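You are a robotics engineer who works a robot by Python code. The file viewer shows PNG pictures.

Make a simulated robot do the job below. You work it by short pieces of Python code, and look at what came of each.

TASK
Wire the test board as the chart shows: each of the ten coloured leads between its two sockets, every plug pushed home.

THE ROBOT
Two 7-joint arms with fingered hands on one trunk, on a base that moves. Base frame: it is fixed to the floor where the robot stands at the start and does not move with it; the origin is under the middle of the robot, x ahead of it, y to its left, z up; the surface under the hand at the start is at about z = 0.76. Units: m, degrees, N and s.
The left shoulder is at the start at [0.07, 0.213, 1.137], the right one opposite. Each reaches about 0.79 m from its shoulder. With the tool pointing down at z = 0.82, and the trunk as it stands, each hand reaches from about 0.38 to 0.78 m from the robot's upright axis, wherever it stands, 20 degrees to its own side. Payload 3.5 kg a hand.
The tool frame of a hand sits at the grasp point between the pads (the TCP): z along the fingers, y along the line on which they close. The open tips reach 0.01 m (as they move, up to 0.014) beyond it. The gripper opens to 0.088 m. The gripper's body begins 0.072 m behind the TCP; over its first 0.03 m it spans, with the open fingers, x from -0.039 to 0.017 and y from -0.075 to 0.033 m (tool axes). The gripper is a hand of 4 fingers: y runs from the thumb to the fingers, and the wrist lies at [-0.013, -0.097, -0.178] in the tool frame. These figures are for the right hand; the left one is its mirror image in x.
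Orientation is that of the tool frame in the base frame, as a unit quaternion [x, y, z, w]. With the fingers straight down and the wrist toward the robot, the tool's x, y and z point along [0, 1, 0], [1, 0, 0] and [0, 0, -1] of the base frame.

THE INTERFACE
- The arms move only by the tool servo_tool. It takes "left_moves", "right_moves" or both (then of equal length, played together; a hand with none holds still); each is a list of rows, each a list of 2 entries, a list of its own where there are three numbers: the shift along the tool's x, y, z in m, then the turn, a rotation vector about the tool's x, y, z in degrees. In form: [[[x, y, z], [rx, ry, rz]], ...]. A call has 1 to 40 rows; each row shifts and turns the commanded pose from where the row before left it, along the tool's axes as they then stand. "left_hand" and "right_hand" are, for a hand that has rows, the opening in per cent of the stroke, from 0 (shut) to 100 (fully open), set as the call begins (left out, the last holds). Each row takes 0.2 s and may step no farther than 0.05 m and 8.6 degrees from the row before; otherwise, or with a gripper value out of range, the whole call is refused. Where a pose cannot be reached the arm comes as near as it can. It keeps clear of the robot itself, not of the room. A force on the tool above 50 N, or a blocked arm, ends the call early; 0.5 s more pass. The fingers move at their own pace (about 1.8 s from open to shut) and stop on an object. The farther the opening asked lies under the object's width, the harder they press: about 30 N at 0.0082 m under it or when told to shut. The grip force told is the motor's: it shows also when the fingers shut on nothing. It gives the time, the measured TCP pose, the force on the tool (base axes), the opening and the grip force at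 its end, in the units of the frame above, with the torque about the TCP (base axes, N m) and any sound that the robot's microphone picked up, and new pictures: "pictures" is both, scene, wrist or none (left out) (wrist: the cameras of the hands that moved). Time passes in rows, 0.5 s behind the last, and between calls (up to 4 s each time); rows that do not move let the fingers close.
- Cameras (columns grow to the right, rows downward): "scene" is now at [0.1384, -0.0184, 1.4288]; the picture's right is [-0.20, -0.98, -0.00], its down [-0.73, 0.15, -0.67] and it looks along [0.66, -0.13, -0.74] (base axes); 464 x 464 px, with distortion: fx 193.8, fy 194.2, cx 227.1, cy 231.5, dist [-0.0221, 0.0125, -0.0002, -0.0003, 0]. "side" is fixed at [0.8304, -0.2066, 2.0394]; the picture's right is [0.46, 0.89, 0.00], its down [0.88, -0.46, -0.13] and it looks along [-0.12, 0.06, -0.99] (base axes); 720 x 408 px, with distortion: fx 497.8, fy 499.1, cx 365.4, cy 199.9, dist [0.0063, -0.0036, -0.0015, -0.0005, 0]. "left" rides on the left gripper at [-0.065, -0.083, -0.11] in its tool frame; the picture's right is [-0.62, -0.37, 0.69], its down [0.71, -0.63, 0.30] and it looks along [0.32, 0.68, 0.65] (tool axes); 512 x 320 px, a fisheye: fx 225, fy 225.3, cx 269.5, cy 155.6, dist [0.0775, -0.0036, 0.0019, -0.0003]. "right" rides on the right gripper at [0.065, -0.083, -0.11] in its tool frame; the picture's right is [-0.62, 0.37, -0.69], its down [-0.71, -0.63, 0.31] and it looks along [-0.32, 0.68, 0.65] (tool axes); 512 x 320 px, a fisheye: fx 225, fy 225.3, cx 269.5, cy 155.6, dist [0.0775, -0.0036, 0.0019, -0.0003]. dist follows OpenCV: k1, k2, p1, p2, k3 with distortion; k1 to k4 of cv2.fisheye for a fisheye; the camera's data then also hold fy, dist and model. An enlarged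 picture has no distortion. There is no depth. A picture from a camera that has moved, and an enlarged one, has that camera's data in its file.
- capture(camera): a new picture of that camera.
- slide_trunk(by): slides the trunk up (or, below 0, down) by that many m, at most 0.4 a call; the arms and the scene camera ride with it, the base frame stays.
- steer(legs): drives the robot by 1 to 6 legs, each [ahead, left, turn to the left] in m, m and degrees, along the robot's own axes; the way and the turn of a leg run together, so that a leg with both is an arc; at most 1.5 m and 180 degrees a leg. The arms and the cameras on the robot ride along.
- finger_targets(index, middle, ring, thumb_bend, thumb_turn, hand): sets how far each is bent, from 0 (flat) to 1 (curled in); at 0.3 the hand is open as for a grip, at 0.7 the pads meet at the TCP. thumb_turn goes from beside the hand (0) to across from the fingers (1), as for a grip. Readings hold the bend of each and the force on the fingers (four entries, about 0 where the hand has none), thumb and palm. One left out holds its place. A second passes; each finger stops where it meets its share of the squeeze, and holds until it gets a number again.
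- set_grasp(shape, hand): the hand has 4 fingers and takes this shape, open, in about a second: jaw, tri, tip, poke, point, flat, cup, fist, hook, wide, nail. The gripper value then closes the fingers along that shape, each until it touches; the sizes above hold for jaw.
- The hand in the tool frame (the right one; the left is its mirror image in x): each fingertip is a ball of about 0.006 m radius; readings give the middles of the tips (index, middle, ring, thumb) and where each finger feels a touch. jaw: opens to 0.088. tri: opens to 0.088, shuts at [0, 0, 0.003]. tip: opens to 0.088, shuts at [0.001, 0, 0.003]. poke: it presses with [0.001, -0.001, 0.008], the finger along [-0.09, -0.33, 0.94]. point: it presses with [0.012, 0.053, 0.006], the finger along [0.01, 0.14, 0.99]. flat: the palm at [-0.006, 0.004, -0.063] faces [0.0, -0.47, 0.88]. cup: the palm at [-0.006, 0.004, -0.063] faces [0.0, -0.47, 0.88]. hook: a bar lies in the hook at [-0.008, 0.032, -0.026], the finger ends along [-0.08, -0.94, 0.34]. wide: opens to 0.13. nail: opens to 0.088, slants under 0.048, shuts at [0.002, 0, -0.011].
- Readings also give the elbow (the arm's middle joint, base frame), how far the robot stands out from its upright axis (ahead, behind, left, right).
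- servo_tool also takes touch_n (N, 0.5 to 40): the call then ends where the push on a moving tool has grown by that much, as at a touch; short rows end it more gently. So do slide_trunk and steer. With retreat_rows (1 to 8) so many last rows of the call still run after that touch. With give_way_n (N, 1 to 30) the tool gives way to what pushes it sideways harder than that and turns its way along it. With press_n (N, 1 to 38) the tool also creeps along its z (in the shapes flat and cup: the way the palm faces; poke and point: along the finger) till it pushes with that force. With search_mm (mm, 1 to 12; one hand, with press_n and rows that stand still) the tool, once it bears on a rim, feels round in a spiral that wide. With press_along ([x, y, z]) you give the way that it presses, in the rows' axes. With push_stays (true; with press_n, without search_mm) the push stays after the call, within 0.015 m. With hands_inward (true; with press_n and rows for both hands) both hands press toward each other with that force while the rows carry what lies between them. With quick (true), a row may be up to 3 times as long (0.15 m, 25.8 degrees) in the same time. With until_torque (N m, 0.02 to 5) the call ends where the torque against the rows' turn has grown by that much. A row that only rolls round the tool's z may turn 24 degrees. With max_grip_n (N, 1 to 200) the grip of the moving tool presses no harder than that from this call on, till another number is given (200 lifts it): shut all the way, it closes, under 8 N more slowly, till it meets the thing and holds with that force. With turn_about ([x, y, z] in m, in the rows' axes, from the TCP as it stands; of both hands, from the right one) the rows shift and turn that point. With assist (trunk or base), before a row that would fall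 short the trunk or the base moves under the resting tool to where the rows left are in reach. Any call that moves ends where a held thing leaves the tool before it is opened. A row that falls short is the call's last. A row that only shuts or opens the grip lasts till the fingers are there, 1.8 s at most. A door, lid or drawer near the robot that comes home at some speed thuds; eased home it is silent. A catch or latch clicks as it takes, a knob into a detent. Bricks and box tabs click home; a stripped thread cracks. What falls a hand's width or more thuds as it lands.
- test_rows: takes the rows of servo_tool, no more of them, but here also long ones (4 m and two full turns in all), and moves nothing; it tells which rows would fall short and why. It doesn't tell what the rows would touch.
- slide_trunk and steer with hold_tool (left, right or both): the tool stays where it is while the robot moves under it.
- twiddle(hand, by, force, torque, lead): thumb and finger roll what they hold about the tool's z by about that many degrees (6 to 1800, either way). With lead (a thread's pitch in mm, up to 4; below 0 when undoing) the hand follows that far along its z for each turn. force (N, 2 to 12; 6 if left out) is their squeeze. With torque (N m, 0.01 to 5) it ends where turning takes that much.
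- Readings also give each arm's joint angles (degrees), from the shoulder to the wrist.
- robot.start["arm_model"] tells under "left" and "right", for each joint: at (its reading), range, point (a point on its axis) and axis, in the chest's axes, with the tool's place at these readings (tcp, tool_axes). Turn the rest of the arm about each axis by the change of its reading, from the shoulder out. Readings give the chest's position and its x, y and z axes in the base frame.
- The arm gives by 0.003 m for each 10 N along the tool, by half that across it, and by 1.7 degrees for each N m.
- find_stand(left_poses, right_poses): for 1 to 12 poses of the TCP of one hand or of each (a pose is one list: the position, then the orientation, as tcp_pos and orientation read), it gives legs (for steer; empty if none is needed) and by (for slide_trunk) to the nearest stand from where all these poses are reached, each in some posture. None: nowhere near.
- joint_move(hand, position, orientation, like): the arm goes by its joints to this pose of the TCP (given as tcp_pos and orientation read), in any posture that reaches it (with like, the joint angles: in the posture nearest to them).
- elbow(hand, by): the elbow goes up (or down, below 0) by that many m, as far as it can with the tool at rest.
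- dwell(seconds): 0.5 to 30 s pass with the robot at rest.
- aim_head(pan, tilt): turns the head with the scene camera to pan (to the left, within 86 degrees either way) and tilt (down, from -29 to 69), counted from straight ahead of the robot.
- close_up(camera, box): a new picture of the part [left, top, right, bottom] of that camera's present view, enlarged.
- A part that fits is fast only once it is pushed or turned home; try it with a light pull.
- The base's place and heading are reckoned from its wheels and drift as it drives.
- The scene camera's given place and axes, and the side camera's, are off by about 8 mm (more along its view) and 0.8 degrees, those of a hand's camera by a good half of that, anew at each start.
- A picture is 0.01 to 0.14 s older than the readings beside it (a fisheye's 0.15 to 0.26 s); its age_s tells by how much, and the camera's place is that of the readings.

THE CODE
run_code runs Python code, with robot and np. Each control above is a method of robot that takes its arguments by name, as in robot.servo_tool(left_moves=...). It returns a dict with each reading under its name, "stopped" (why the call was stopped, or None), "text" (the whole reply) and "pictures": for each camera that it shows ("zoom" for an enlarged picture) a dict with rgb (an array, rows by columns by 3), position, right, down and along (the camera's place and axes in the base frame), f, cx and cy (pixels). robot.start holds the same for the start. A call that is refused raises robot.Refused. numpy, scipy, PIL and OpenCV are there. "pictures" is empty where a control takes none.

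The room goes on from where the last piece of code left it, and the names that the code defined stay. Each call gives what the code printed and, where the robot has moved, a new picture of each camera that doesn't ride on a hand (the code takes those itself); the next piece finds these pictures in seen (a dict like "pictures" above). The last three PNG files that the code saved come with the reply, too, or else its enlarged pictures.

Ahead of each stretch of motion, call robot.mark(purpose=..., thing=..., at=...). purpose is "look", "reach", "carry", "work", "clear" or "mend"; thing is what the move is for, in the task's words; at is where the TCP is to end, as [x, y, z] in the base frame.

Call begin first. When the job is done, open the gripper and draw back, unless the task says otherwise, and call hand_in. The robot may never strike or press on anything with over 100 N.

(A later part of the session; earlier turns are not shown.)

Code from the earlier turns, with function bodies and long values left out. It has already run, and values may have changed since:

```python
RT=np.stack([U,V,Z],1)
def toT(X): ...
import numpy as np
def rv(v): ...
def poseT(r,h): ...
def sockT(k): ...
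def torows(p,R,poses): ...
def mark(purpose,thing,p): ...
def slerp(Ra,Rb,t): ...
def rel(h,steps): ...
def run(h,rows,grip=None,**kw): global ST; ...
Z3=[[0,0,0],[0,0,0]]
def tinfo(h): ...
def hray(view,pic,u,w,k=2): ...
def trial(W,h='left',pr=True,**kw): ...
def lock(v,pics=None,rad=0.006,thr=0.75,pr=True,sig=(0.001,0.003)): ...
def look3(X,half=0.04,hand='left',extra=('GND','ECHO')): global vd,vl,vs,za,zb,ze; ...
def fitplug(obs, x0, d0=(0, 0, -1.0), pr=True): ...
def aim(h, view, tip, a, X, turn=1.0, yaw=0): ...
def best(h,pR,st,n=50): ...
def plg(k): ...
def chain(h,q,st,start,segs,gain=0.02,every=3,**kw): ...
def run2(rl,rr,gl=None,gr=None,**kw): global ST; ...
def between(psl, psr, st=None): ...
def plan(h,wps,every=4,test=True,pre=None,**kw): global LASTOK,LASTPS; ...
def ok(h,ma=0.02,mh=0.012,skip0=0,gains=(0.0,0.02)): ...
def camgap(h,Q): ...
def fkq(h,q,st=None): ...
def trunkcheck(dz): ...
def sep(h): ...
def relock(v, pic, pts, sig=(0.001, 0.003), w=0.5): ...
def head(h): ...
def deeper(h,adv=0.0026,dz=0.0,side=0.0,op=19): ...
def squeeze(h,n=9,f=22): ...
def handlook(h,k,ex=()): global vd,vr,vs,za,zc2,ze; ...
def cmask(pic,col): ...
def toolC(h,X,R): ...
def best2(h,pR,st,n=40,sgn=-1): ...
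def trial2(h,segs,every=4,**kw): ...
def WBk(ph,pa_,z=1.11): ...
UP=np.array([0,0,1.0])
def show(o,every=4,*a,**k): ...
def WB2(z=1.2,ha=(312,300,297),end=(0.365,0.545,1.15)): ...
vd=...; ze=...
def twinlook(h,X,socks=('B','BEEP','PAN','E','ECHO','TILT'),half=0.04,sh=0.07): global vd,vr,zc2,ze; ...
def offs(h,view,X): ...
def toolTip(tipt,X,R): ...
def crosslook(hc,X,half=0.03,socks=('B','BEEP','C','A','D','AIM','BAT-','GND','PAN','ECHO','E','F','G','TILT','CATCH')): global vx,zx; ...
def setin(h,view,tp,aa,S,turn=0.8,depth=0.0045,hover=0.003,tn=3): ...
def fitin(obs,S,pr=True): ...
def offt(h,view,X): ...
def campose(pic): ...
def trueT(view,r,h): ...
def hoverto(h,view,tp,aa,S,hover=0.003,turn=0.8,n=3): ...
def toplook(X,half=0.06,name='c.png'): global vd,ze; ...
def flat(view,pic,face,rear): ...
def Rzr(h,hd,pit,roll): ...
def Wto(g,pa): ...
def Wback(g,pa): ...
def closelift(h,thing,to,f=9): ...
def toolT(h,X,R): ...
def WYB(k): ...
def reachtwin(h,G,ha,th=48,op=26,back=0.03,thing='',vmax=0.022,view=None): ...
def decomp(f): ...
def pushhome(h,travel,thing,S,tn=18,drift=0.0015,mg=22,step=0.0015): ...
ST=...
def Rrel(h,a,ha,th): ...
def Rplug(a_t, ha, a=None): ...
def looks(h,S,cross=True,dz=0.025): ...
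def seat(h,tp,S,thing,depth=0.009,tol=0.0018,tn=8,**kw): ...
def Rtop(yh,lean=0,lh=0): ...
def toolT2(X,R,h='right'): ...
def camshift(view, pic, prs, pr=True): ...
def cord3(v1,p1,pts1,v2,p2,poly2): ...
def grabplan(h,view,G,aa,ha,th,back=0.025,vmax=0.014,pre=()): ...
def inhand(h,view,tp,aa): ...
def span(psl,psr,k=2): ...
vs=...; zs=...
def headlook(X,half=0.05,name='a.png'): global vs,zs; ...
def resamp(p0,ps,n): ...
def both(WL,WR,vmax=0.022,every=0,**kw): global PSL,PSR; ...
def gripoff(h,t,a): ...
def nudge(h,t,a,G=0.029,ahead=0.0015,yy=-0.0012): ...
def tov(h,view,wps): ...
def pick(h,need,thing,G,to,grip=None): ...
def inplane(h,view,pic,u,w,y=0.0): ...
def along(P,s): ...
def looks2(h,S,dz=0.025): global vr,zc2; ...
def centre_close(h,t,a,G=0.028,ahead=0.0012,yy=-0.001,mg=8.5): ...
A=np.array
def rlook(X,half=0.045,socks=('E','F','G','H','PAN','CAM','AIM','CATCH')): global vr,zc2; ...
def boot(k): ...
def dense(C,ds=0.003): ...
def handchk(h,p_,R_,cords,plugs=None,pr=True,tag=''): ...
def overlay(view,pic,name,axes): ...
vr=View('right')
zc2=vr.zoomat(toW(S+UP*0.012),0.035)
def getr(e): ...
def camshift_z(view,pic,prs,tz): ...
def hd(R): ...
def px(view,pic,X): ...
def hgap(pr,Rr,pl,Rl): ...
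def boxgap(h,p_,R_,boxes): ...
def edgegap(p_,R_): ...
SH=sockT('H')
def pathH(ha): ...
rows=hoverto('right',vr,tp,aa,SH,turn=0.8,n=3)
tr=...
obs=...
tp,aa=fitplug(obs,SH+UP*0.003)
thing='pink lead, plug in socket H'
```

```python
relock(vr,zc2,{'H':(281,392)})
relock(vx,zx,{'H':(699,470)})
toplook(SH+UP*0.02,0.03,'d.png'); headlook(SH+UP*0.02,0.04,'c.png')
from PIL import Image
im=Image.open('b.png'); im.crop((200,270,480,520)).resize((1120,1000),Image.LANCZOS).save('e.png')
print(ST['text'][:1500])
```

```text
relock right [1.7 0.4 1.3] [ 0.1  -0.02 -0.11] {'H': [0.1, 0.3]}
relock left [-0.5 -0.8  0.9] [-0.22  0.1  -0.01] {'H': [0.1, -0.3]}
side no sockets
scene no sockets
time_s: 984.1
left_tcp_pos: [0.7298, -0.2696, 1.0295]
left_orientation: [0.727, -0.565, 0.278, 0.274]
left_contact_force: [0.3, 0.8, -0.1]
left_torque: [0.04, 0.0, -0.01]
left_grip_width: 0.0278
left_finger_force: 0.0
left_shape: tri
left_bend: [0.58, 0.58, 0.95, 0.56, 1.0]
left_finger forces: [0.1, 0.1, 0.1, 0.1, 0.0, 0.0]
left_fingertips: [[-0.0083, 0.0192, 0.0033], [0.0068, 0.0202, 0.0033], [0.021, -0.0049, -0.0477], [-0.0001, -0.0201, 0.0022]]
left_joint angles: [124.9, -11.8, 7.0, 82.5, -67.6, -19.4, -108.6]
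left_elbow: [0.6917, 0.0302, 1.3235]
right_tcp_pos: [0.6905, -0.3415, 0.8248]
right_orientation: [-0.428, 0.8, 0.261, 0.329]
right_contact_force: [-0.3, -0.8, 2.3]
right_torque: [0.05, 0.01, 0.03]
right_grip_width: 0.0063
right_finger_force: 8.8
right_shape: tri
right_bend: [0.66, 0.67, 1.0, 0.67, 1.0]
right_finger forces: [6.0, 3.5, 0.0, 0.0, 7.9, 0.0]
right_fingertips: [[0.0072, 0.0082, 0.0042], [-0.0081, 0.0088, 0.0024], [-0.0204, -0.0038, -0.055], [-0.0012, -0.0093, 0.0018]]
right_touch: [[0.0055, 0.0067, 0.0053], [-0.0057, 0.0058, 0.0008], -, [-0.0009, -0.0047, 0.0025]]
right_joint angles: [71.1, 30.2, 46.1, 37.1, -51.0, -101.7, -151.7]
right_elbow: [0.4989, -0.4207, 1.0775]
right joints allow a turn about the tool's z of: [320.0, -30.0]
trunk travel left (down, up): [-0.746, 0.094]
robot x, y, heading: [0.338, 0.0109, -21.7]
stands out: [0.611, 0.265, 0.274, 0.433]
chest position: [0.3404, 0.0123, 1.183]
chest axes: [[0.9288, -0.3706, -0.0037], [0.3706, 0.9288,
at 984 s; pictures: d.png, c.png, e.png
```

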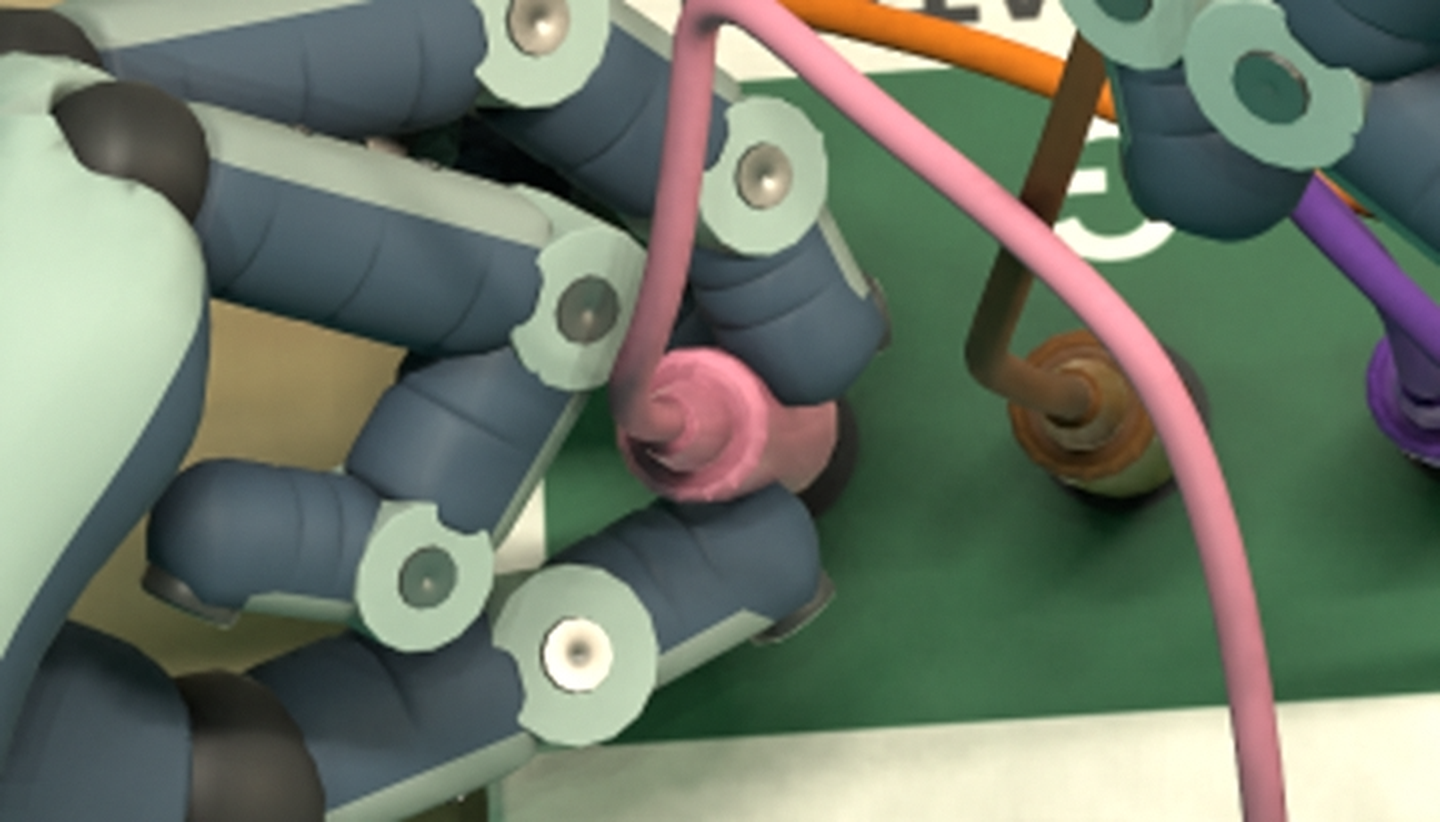

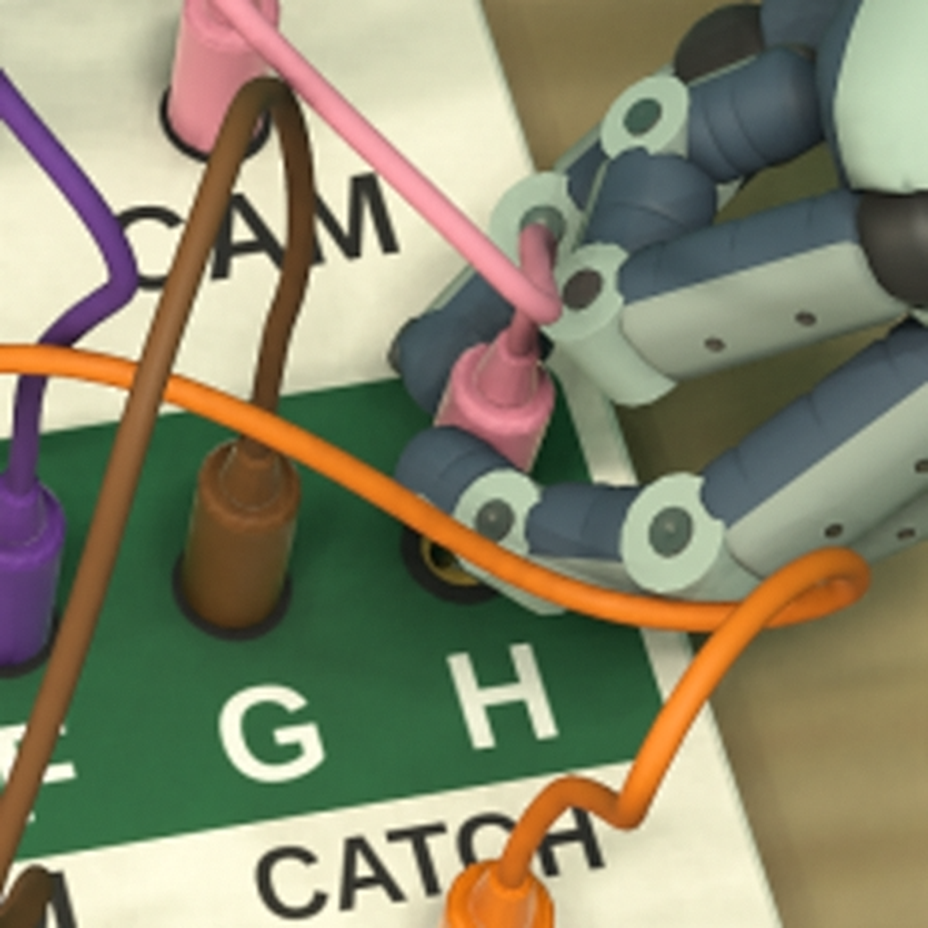

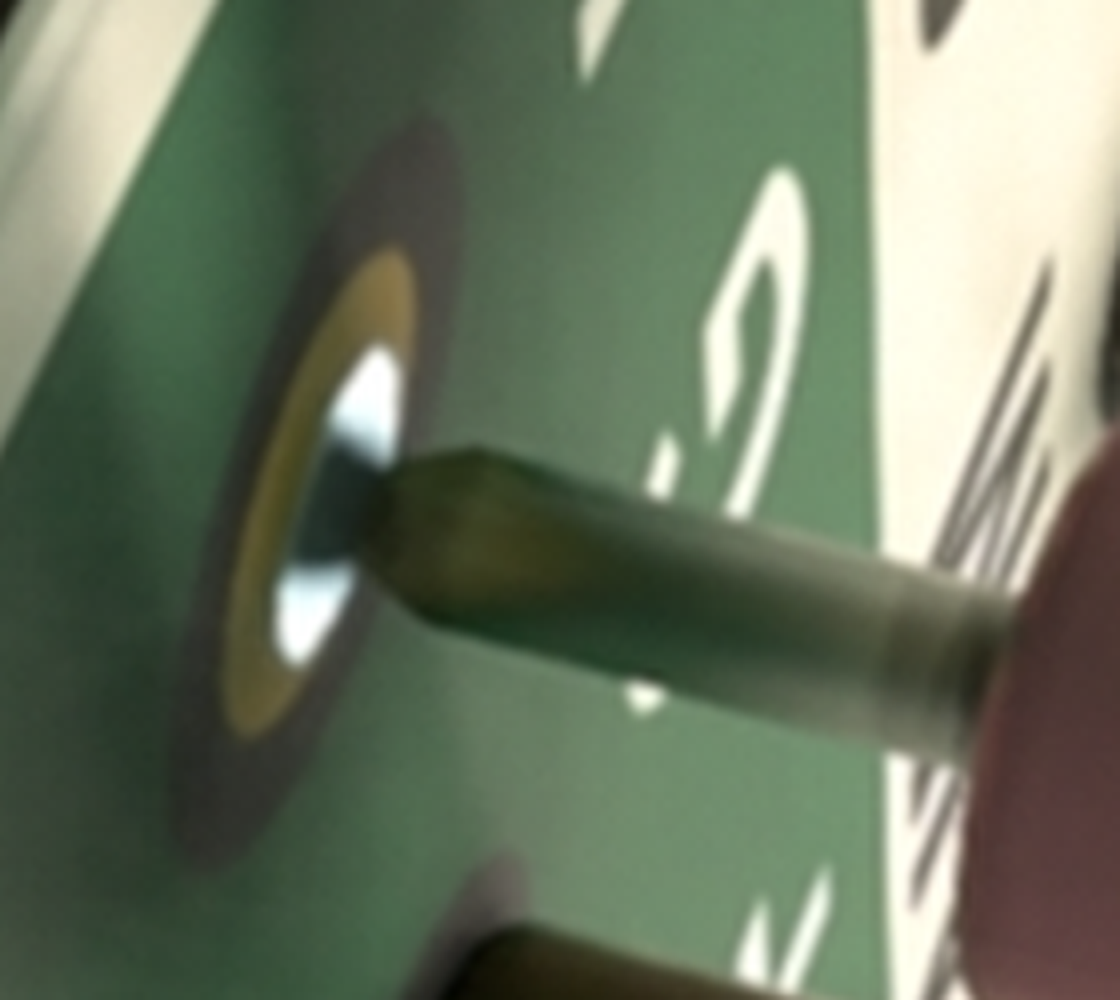

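```python
print(px(vd,ze,SH),px(vd,ze,sockT('G')),px(vs,zs,SH))
relock(vs,zs,{'H':(461,547),'G':(233,585)})
obs=[(vr,zc2,'tip',293,399),(vr,zc2,'face',463,445),(vr,zc2,'rear',810,535),(vx,zx,'rear',298,585),(vs,zs,'rear',501,391),(vs,zs,'boot',519,353),(vd,ze,'rear',692,425),(vd,ze,'boot',660,420)]
tp,aa=fitplug(obs,SH+UP*0.0)
print((tp-SH)*1000)
t,a,Rt=inhand('right',vr,tp,aa)
overlay(vr,zc2,'b.png',[(tp,aa,(0,255,0))]); overlay(vx,zx,'a.png',[(tp,aa,(0,255,0))]); overlay(vd,ze,'c.png',[(tp,aa,(0,255,0)),(sockT('G')-UP*0.0135,-UP,(255,255,0))])
o_,d_=hray(vr,zc2,293,399); print(toT(o_),RT.T@d_)
```

```text
[768.3 443.2] [1120.1  420.7] [459.8 546.6]
relock scene [0. 0. 0.] [ 0.03 -0.03 -0.06] {'H': [0.2, 0.2], 'G': [-0.3, -1.2]}
plug tip [0.3747 0.3356 0.798 ] dir [-0.024  0.07  -0.997] tilt 4.3 heading 109 max res mm 0.78
[-0.8835  2.4987  0.4994]
in tool [ 0.0199 -0.0011  0.0187] [ 0.7096 -0.1025  0.6971] th 45.8
[0.4417 0.1983 0.8336] [-0.4275  0.8749 -0.2278]
at 984 s; pictures: b.png, a.png, c.png
```

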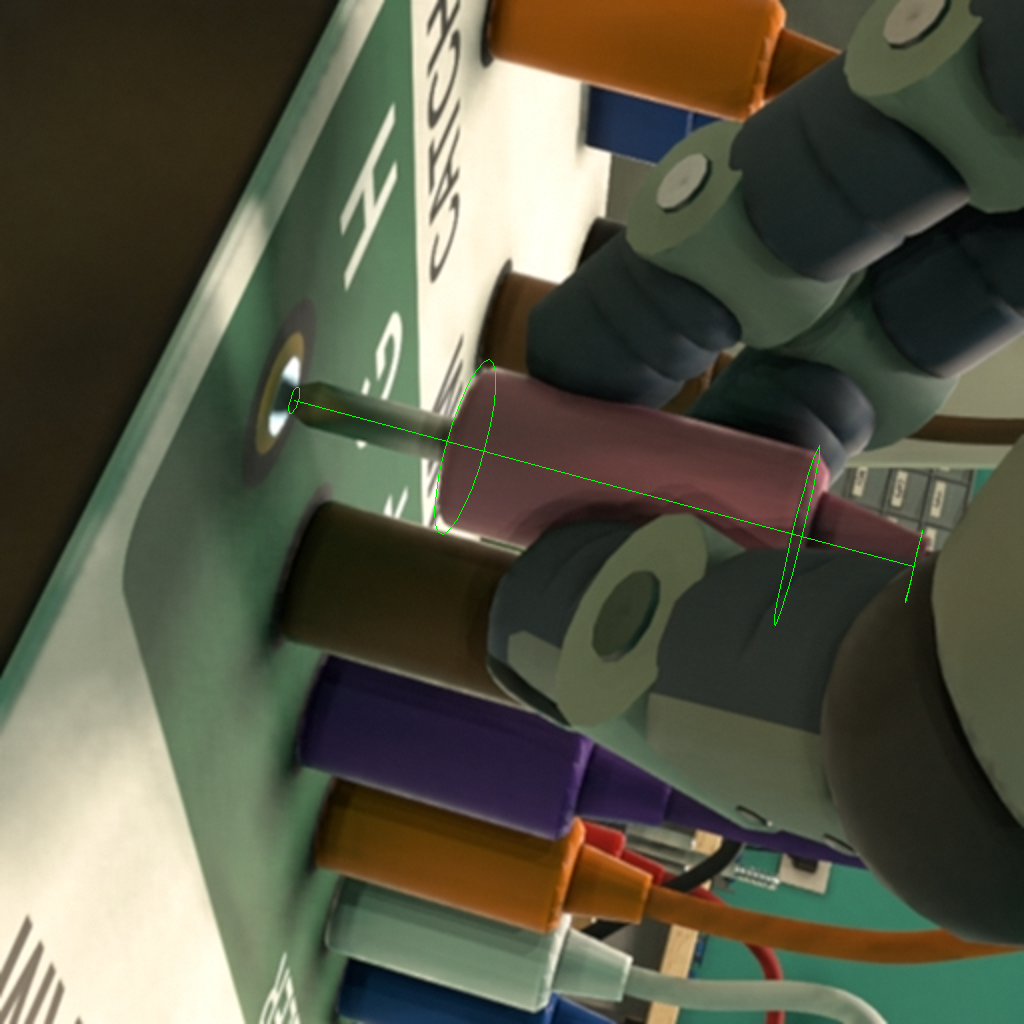

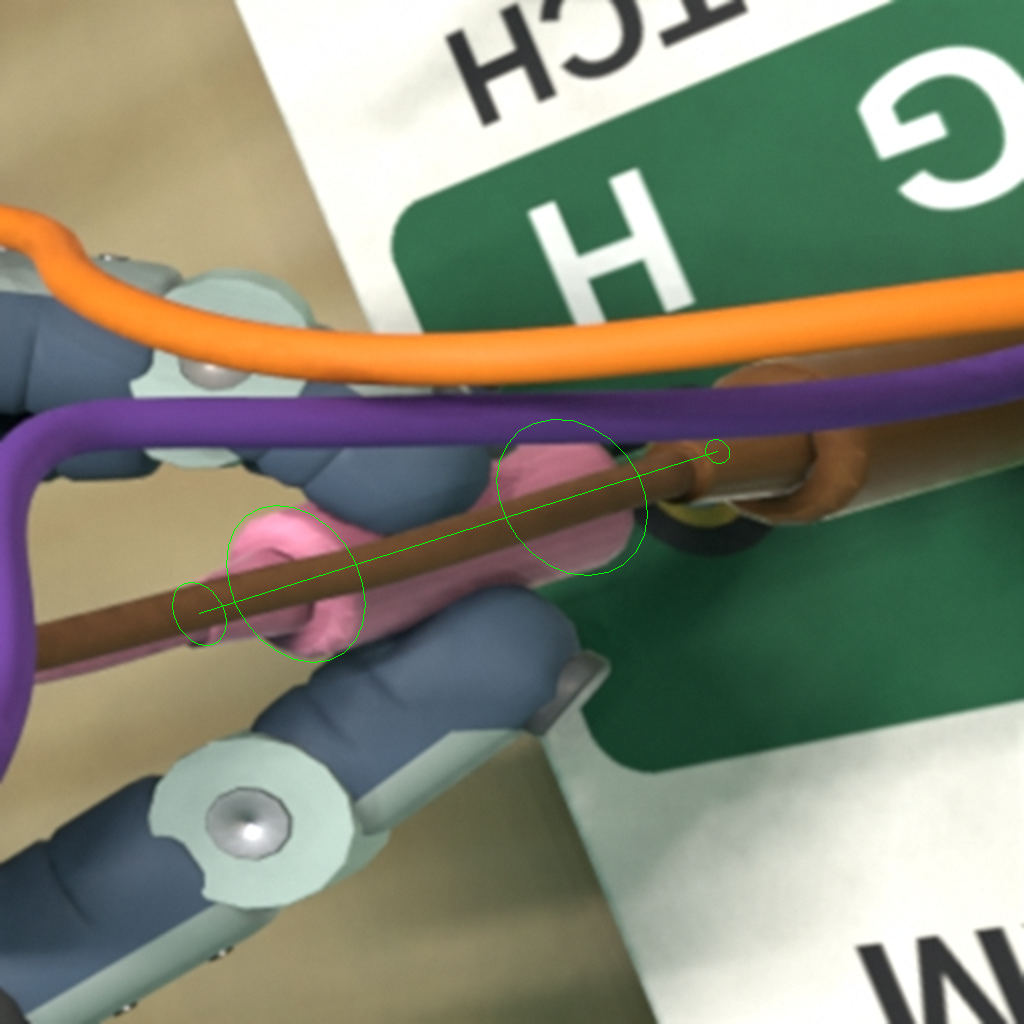

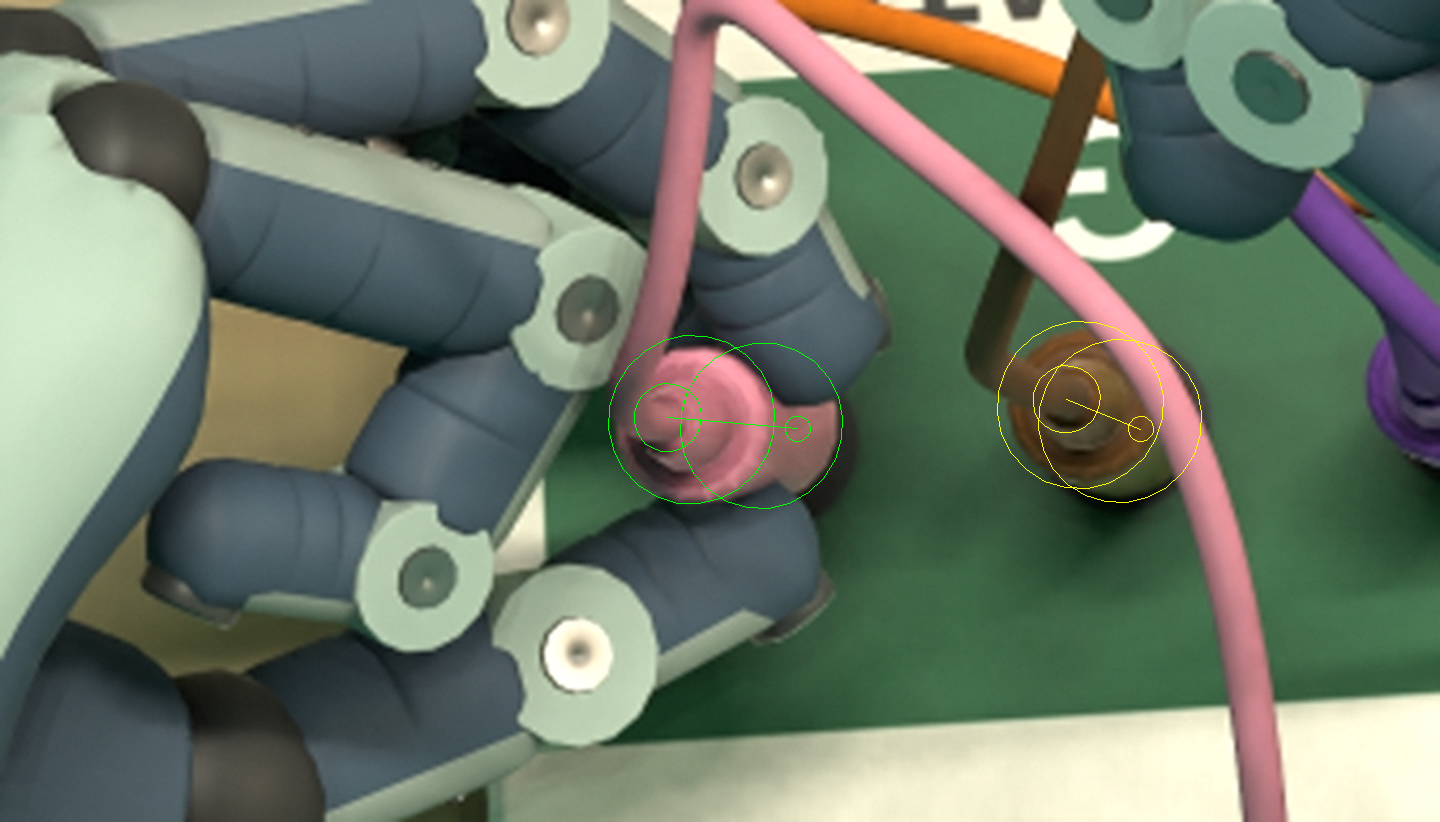

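```python
tp2=tp+A([0.0001,-0.0003,0])
p0,R0=poseT(ST,'right')
rows=hoverto('right',vr,tp2,aa,SH,hover=0.0025,turn=0.7,n=3)
# lift first, then shift
pe,Re=p0.copy(),R0.copy()
for s_,r_ in rows:
    pe=pe+Re@A(s_); Re=Re@rv(np.radians(A(r_)))
print(pe-p0)
ps=[(p0+UP*0.0025,R0),((p0+pe)/2+UP*0.0015,slerp(R0,Re,0.5)),(pe,Re)]
rows=torows(p0,R0,ps)
tr=robot.test_rows(right_moves=rows+[[[float(x) for x in Re.T@(-UP*0.018)],[0,0,0]]])['text'].split('\n')[0]; print(tr)
if 'every row is in reach' in tr:
    mark('mend','pink lead, plug to socket H',pe)
    run('right',rows+[Z3]*2); tinfo('right')
    toplook(SH+UP*0.02,0.03,'d.png'); headlook(SH+UP*0.02,0.04,'c.png')
    rlook(SH+UP*0.018,0.035); crosslook('left',SH+UP*0.018,0.035); toplook(SH+UP*0.02,0.03,'d.png')
```

```text
move [ 0.3 -0.9  2.1]
[ 0.0003 -0.0009  0.0021]
every row is in reach
right stop: None T [0.3746 0.332  0.8236] F [ 0.0736 -0.186  -0.1   ] w 0.0062 grip 9.0 q [  74   30   40   39  -57  -98 -146] el [0.23 0.19 1.09] zc 1.1831
    {'left_mean force': [0.09, -0.07, 0.16], 'right_mean force': [-0.12, -0.23, 0.36], 'right_touch': [[0.0055, 0.006, 0.0049], [-0.0063, 0.0058, 0.0012], None, [-0.0012, -0.0049, 0.0018]], "right joints allow a turn about the tool's z of": [360.0, -20.0]}
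  pinch [0.3751 0.3349 0.8208] ff [4.9, 3.1, 0.1, 0.0, 7.7, 0.0] tips [0.0072, 0.0082, 0.0042] [-0.0012, -0.0093, 0.0018] touch [[0.0055, 0.006, 0.0049], [-0.0063, 0.0058, 0.0012], None, [-0.0012, -0.0049, 0.0018]] depth [0.0066, -0.0044, None, 0.0009]
side no sockets
scene no sockets
right no sockets
left no sockets
side no sockets
at 985 s; pictures: scene, side, b.png, a.png, d.png
```

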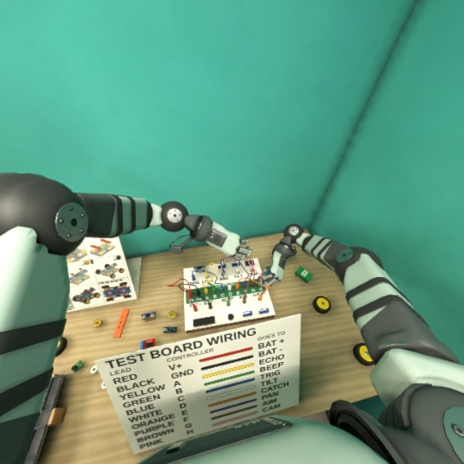

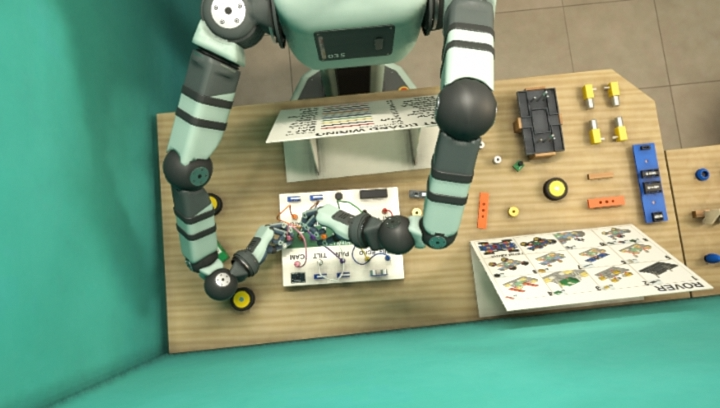

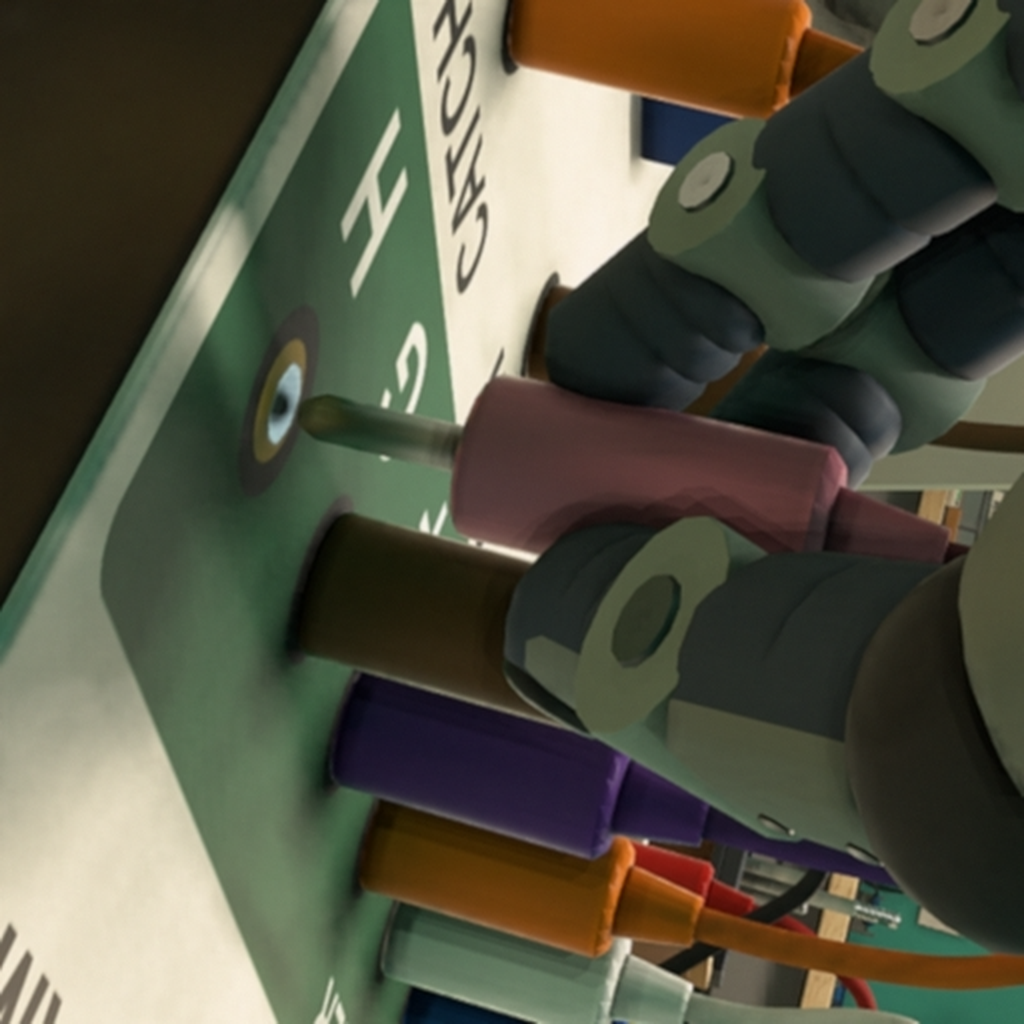

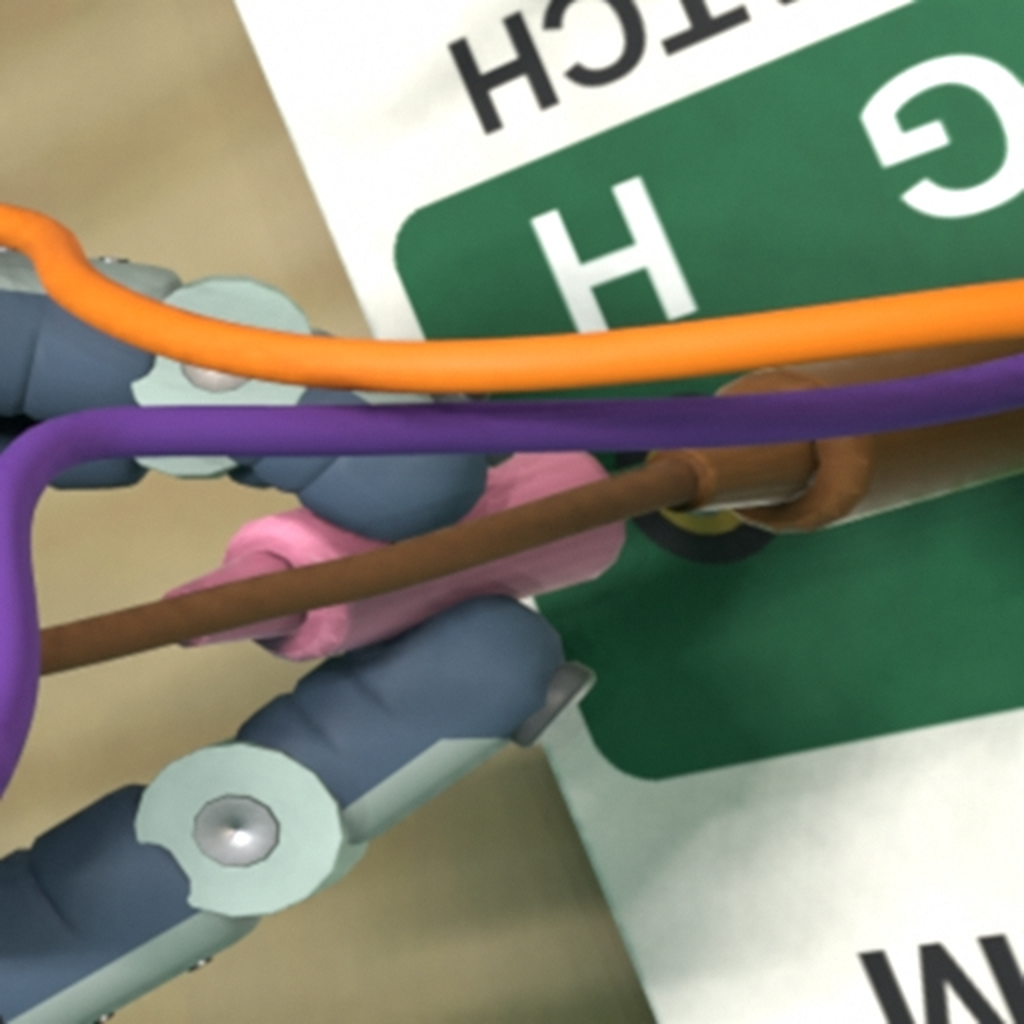

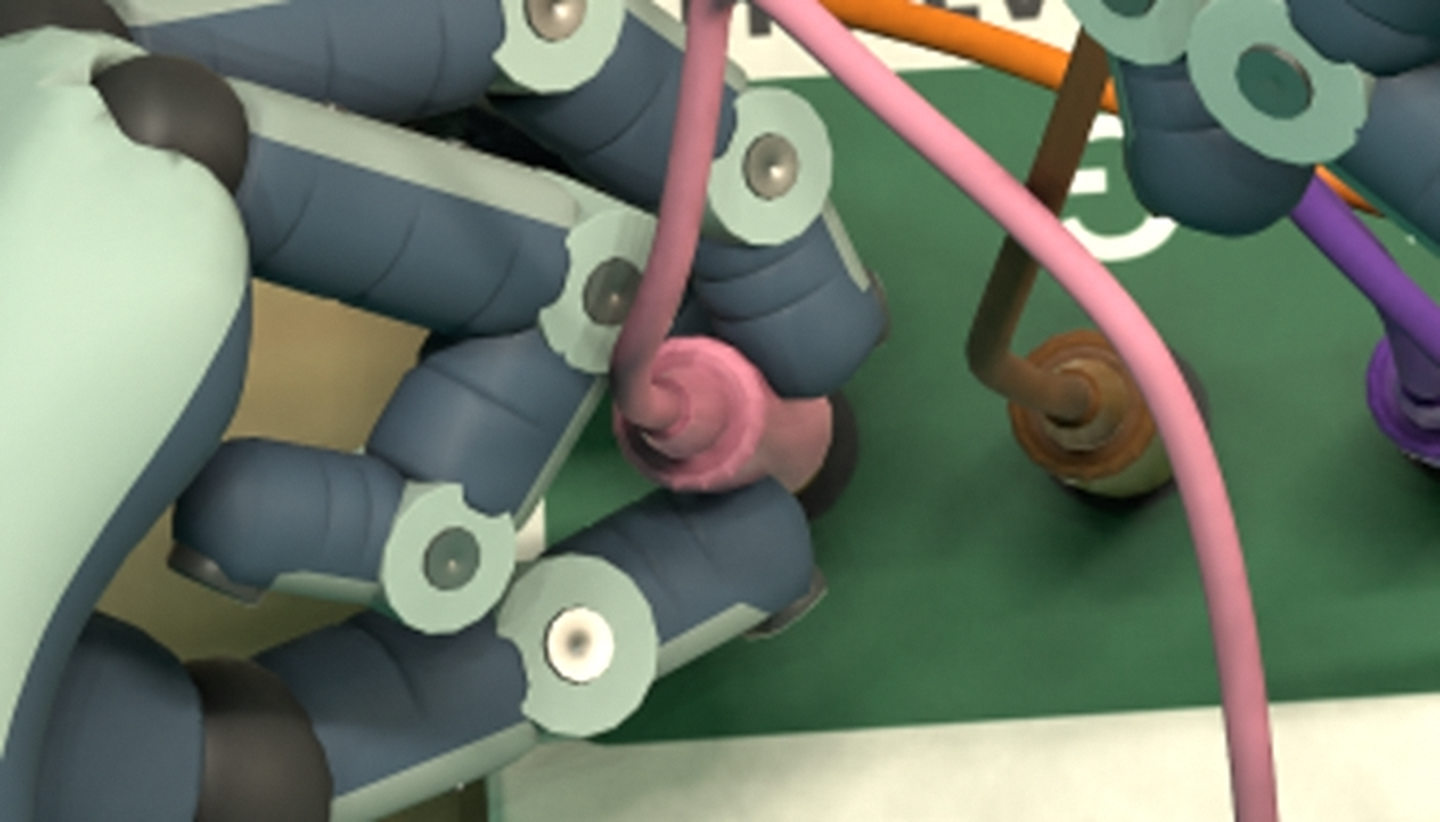

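```python
im=Image.open('b.png'); im.crop((200,280,480,530)).resize((1120,1000),Image.LANCZOS).save('e.png')
relock(vr,zc2,{'H':(279,400)})
relock(vx,zx,{'H':(701,478)})
obs=[(vr,zc2,'tip',301,412),(vr,zc2,'face',477,454),(vr,zc2,'rear',825,535),(vx,zx,'rear',290,587),(vd,ze,'rear',689,413),(vd,ze,'boot',657,405),(vd,ze,'face',756,430)]
tp,aa=fitplug(obs,SH+UP*0.0)
print((tp-SH)*1000)
t,a,Rt=inhand('right',vr,tp,aa); print(gripoff('right',t,a))
overlay(vx,zx,'a.png',[(tp,aa,(0,255,0))]); overlay(vd,ze,'c2.png',[(tp,aa,(0,255,0))])
```

```text
relock right [1.1 0.4 1.3] [ 0.1  -0.02 -0.08] {'H': [0.1, -0.1]}
relock left [-0.6 -0.9  0.9] [-0.23  0.12 -0.02] {'H': [0.3, -0.2]}
plug tip [0.3752 0.335  0.7991] dir [ 0.007  0.059 -0.998] tilt 3.4 heading 84 max res mm 0.72
[-0.3093  1.9689  1.592 ]
in tool [ 0.019  -0.0013  0.0209] [ 0.676  -0.1121  0.7283] th 43.3
along 26.3 mm; tripod is ahead of the axis by 1.9, toward the fingers by -2.0
(np.float64(0.026317212186549047), np.float64(0.0018599376896294632), np.float64(-0.001996116438397483))
at 985 s; pictures: e.png, a.png, c2.png
```

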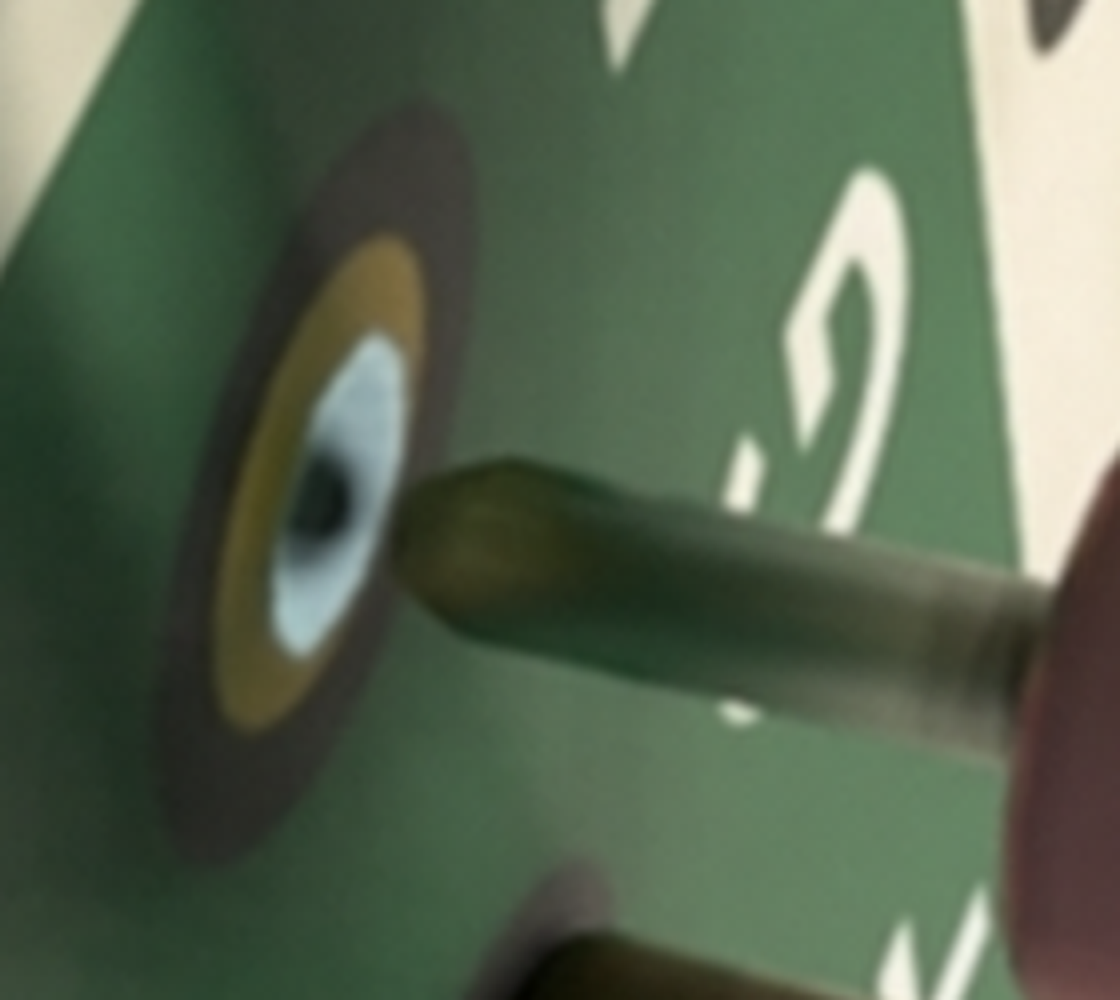

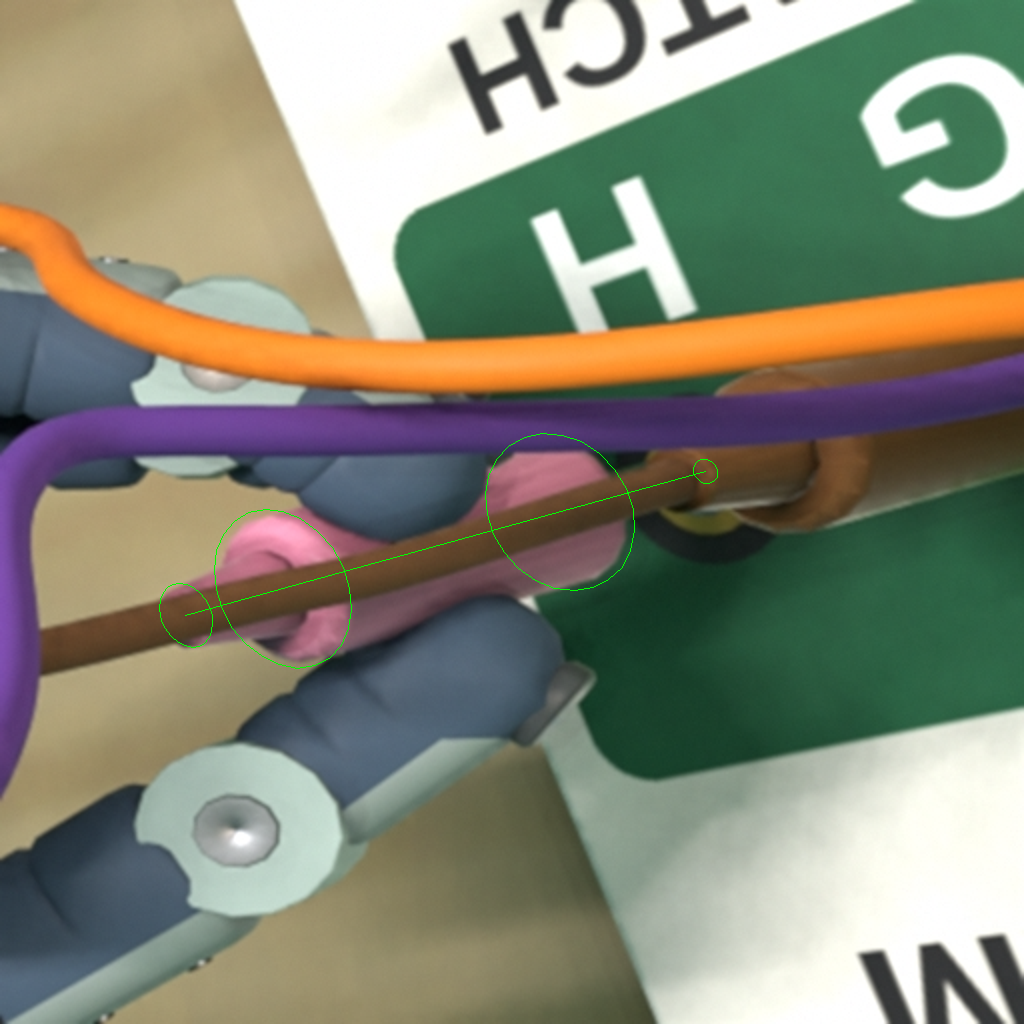

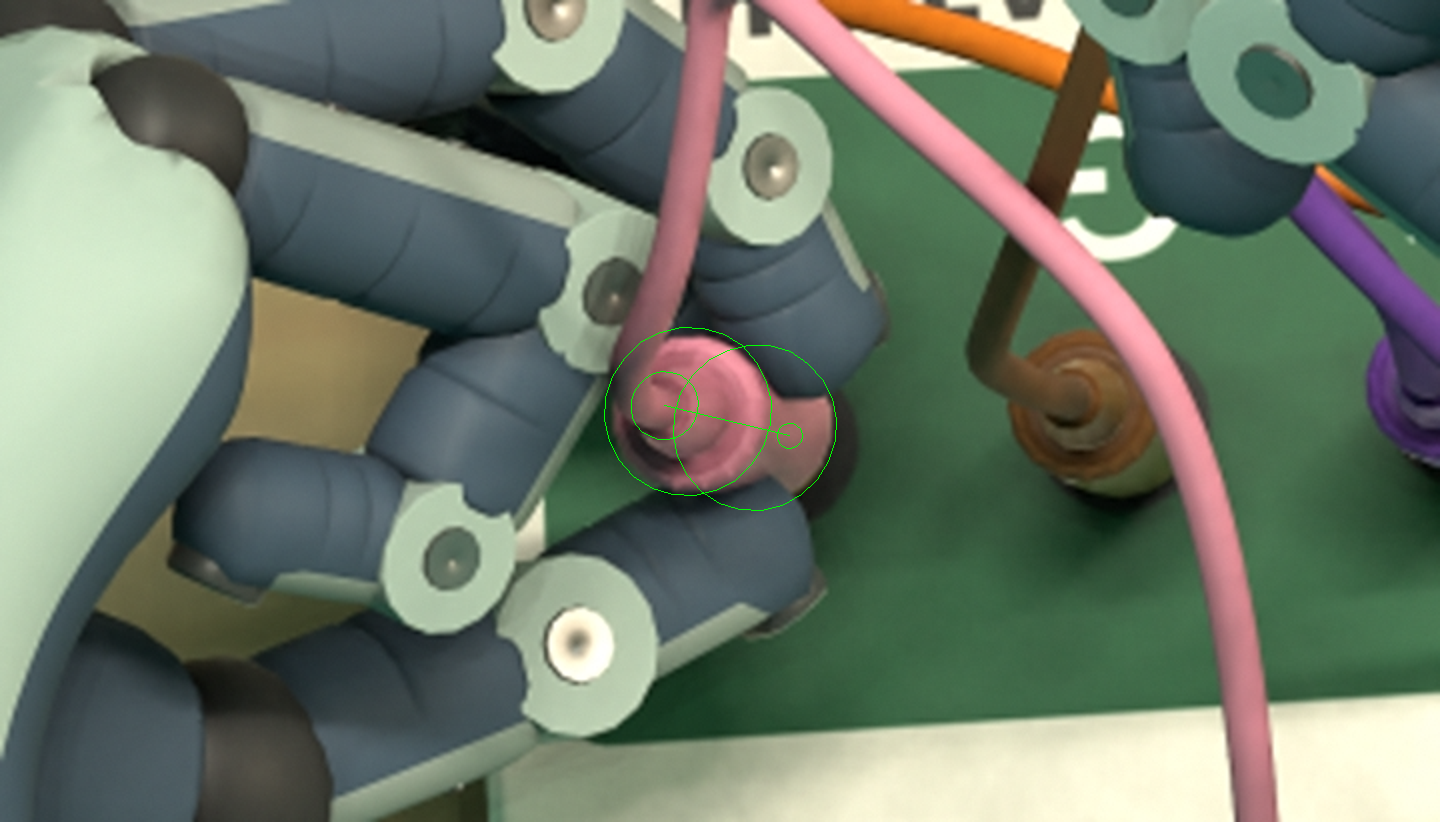

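View c.png

```text
The path c.png is not an absolute path, it should start with `/`. Maybe you meant /c.png?
```

```python
d=A([0.0004,-0.0022,0.0006])
mark('mend','pink lead, plug to socket H',poseT(ST,'right')[0]+d)
run('right',rel('right',[d/2]*2)+[Z3]*2); tinfo('right')
rlook(SH+UP*0.018,0.035); crosslook('left',SH+UP*0.018,0.035); toplook(SH+UP*0.02,0.03,'d.png')
```

```text
right stop: None T [0.3755 0.3295 0.826 ] F [-0.2808 -0.649  -0.2   ] w 0.0062 grip 8.7 q [  74   30   41   39  -56  -99 -147] el [0.23 0.19 1.09] zc 1.1831
    {'left_mean force': [-0.01, 0.05, -0.16], 'right_mean force': [0.01, -0.49, 0.06], 'right_touch': [[0.0065, 0.0057, 0.005], [-0.0061, 0.0063, 0.0004], None, [-0.0008, -0.0054, 0.0017]], "right joints allow a turn about the tool's z of": [360.0, -20.0]}
  pinch [0.376  0.3323 0.8232] ff [4.9, 3.2, 0.0, 0.0, 7.6, 0.0] tips [0.0072, 0.0082, 0.0042] [-0.0012, -0.0093, 0.0018] touch [[0.0065, 0.0057, 0.005], [-0.0061, 0.0063, 0.0004], None, [-0.0008, -0.0054, 0.0017]] depth [0.0074, -0.0048, None, 0.0012]
right no sockets
left no sockets
side no sockets
at 986 s; pictures: scene, side, b.png, a.png, d.png
```

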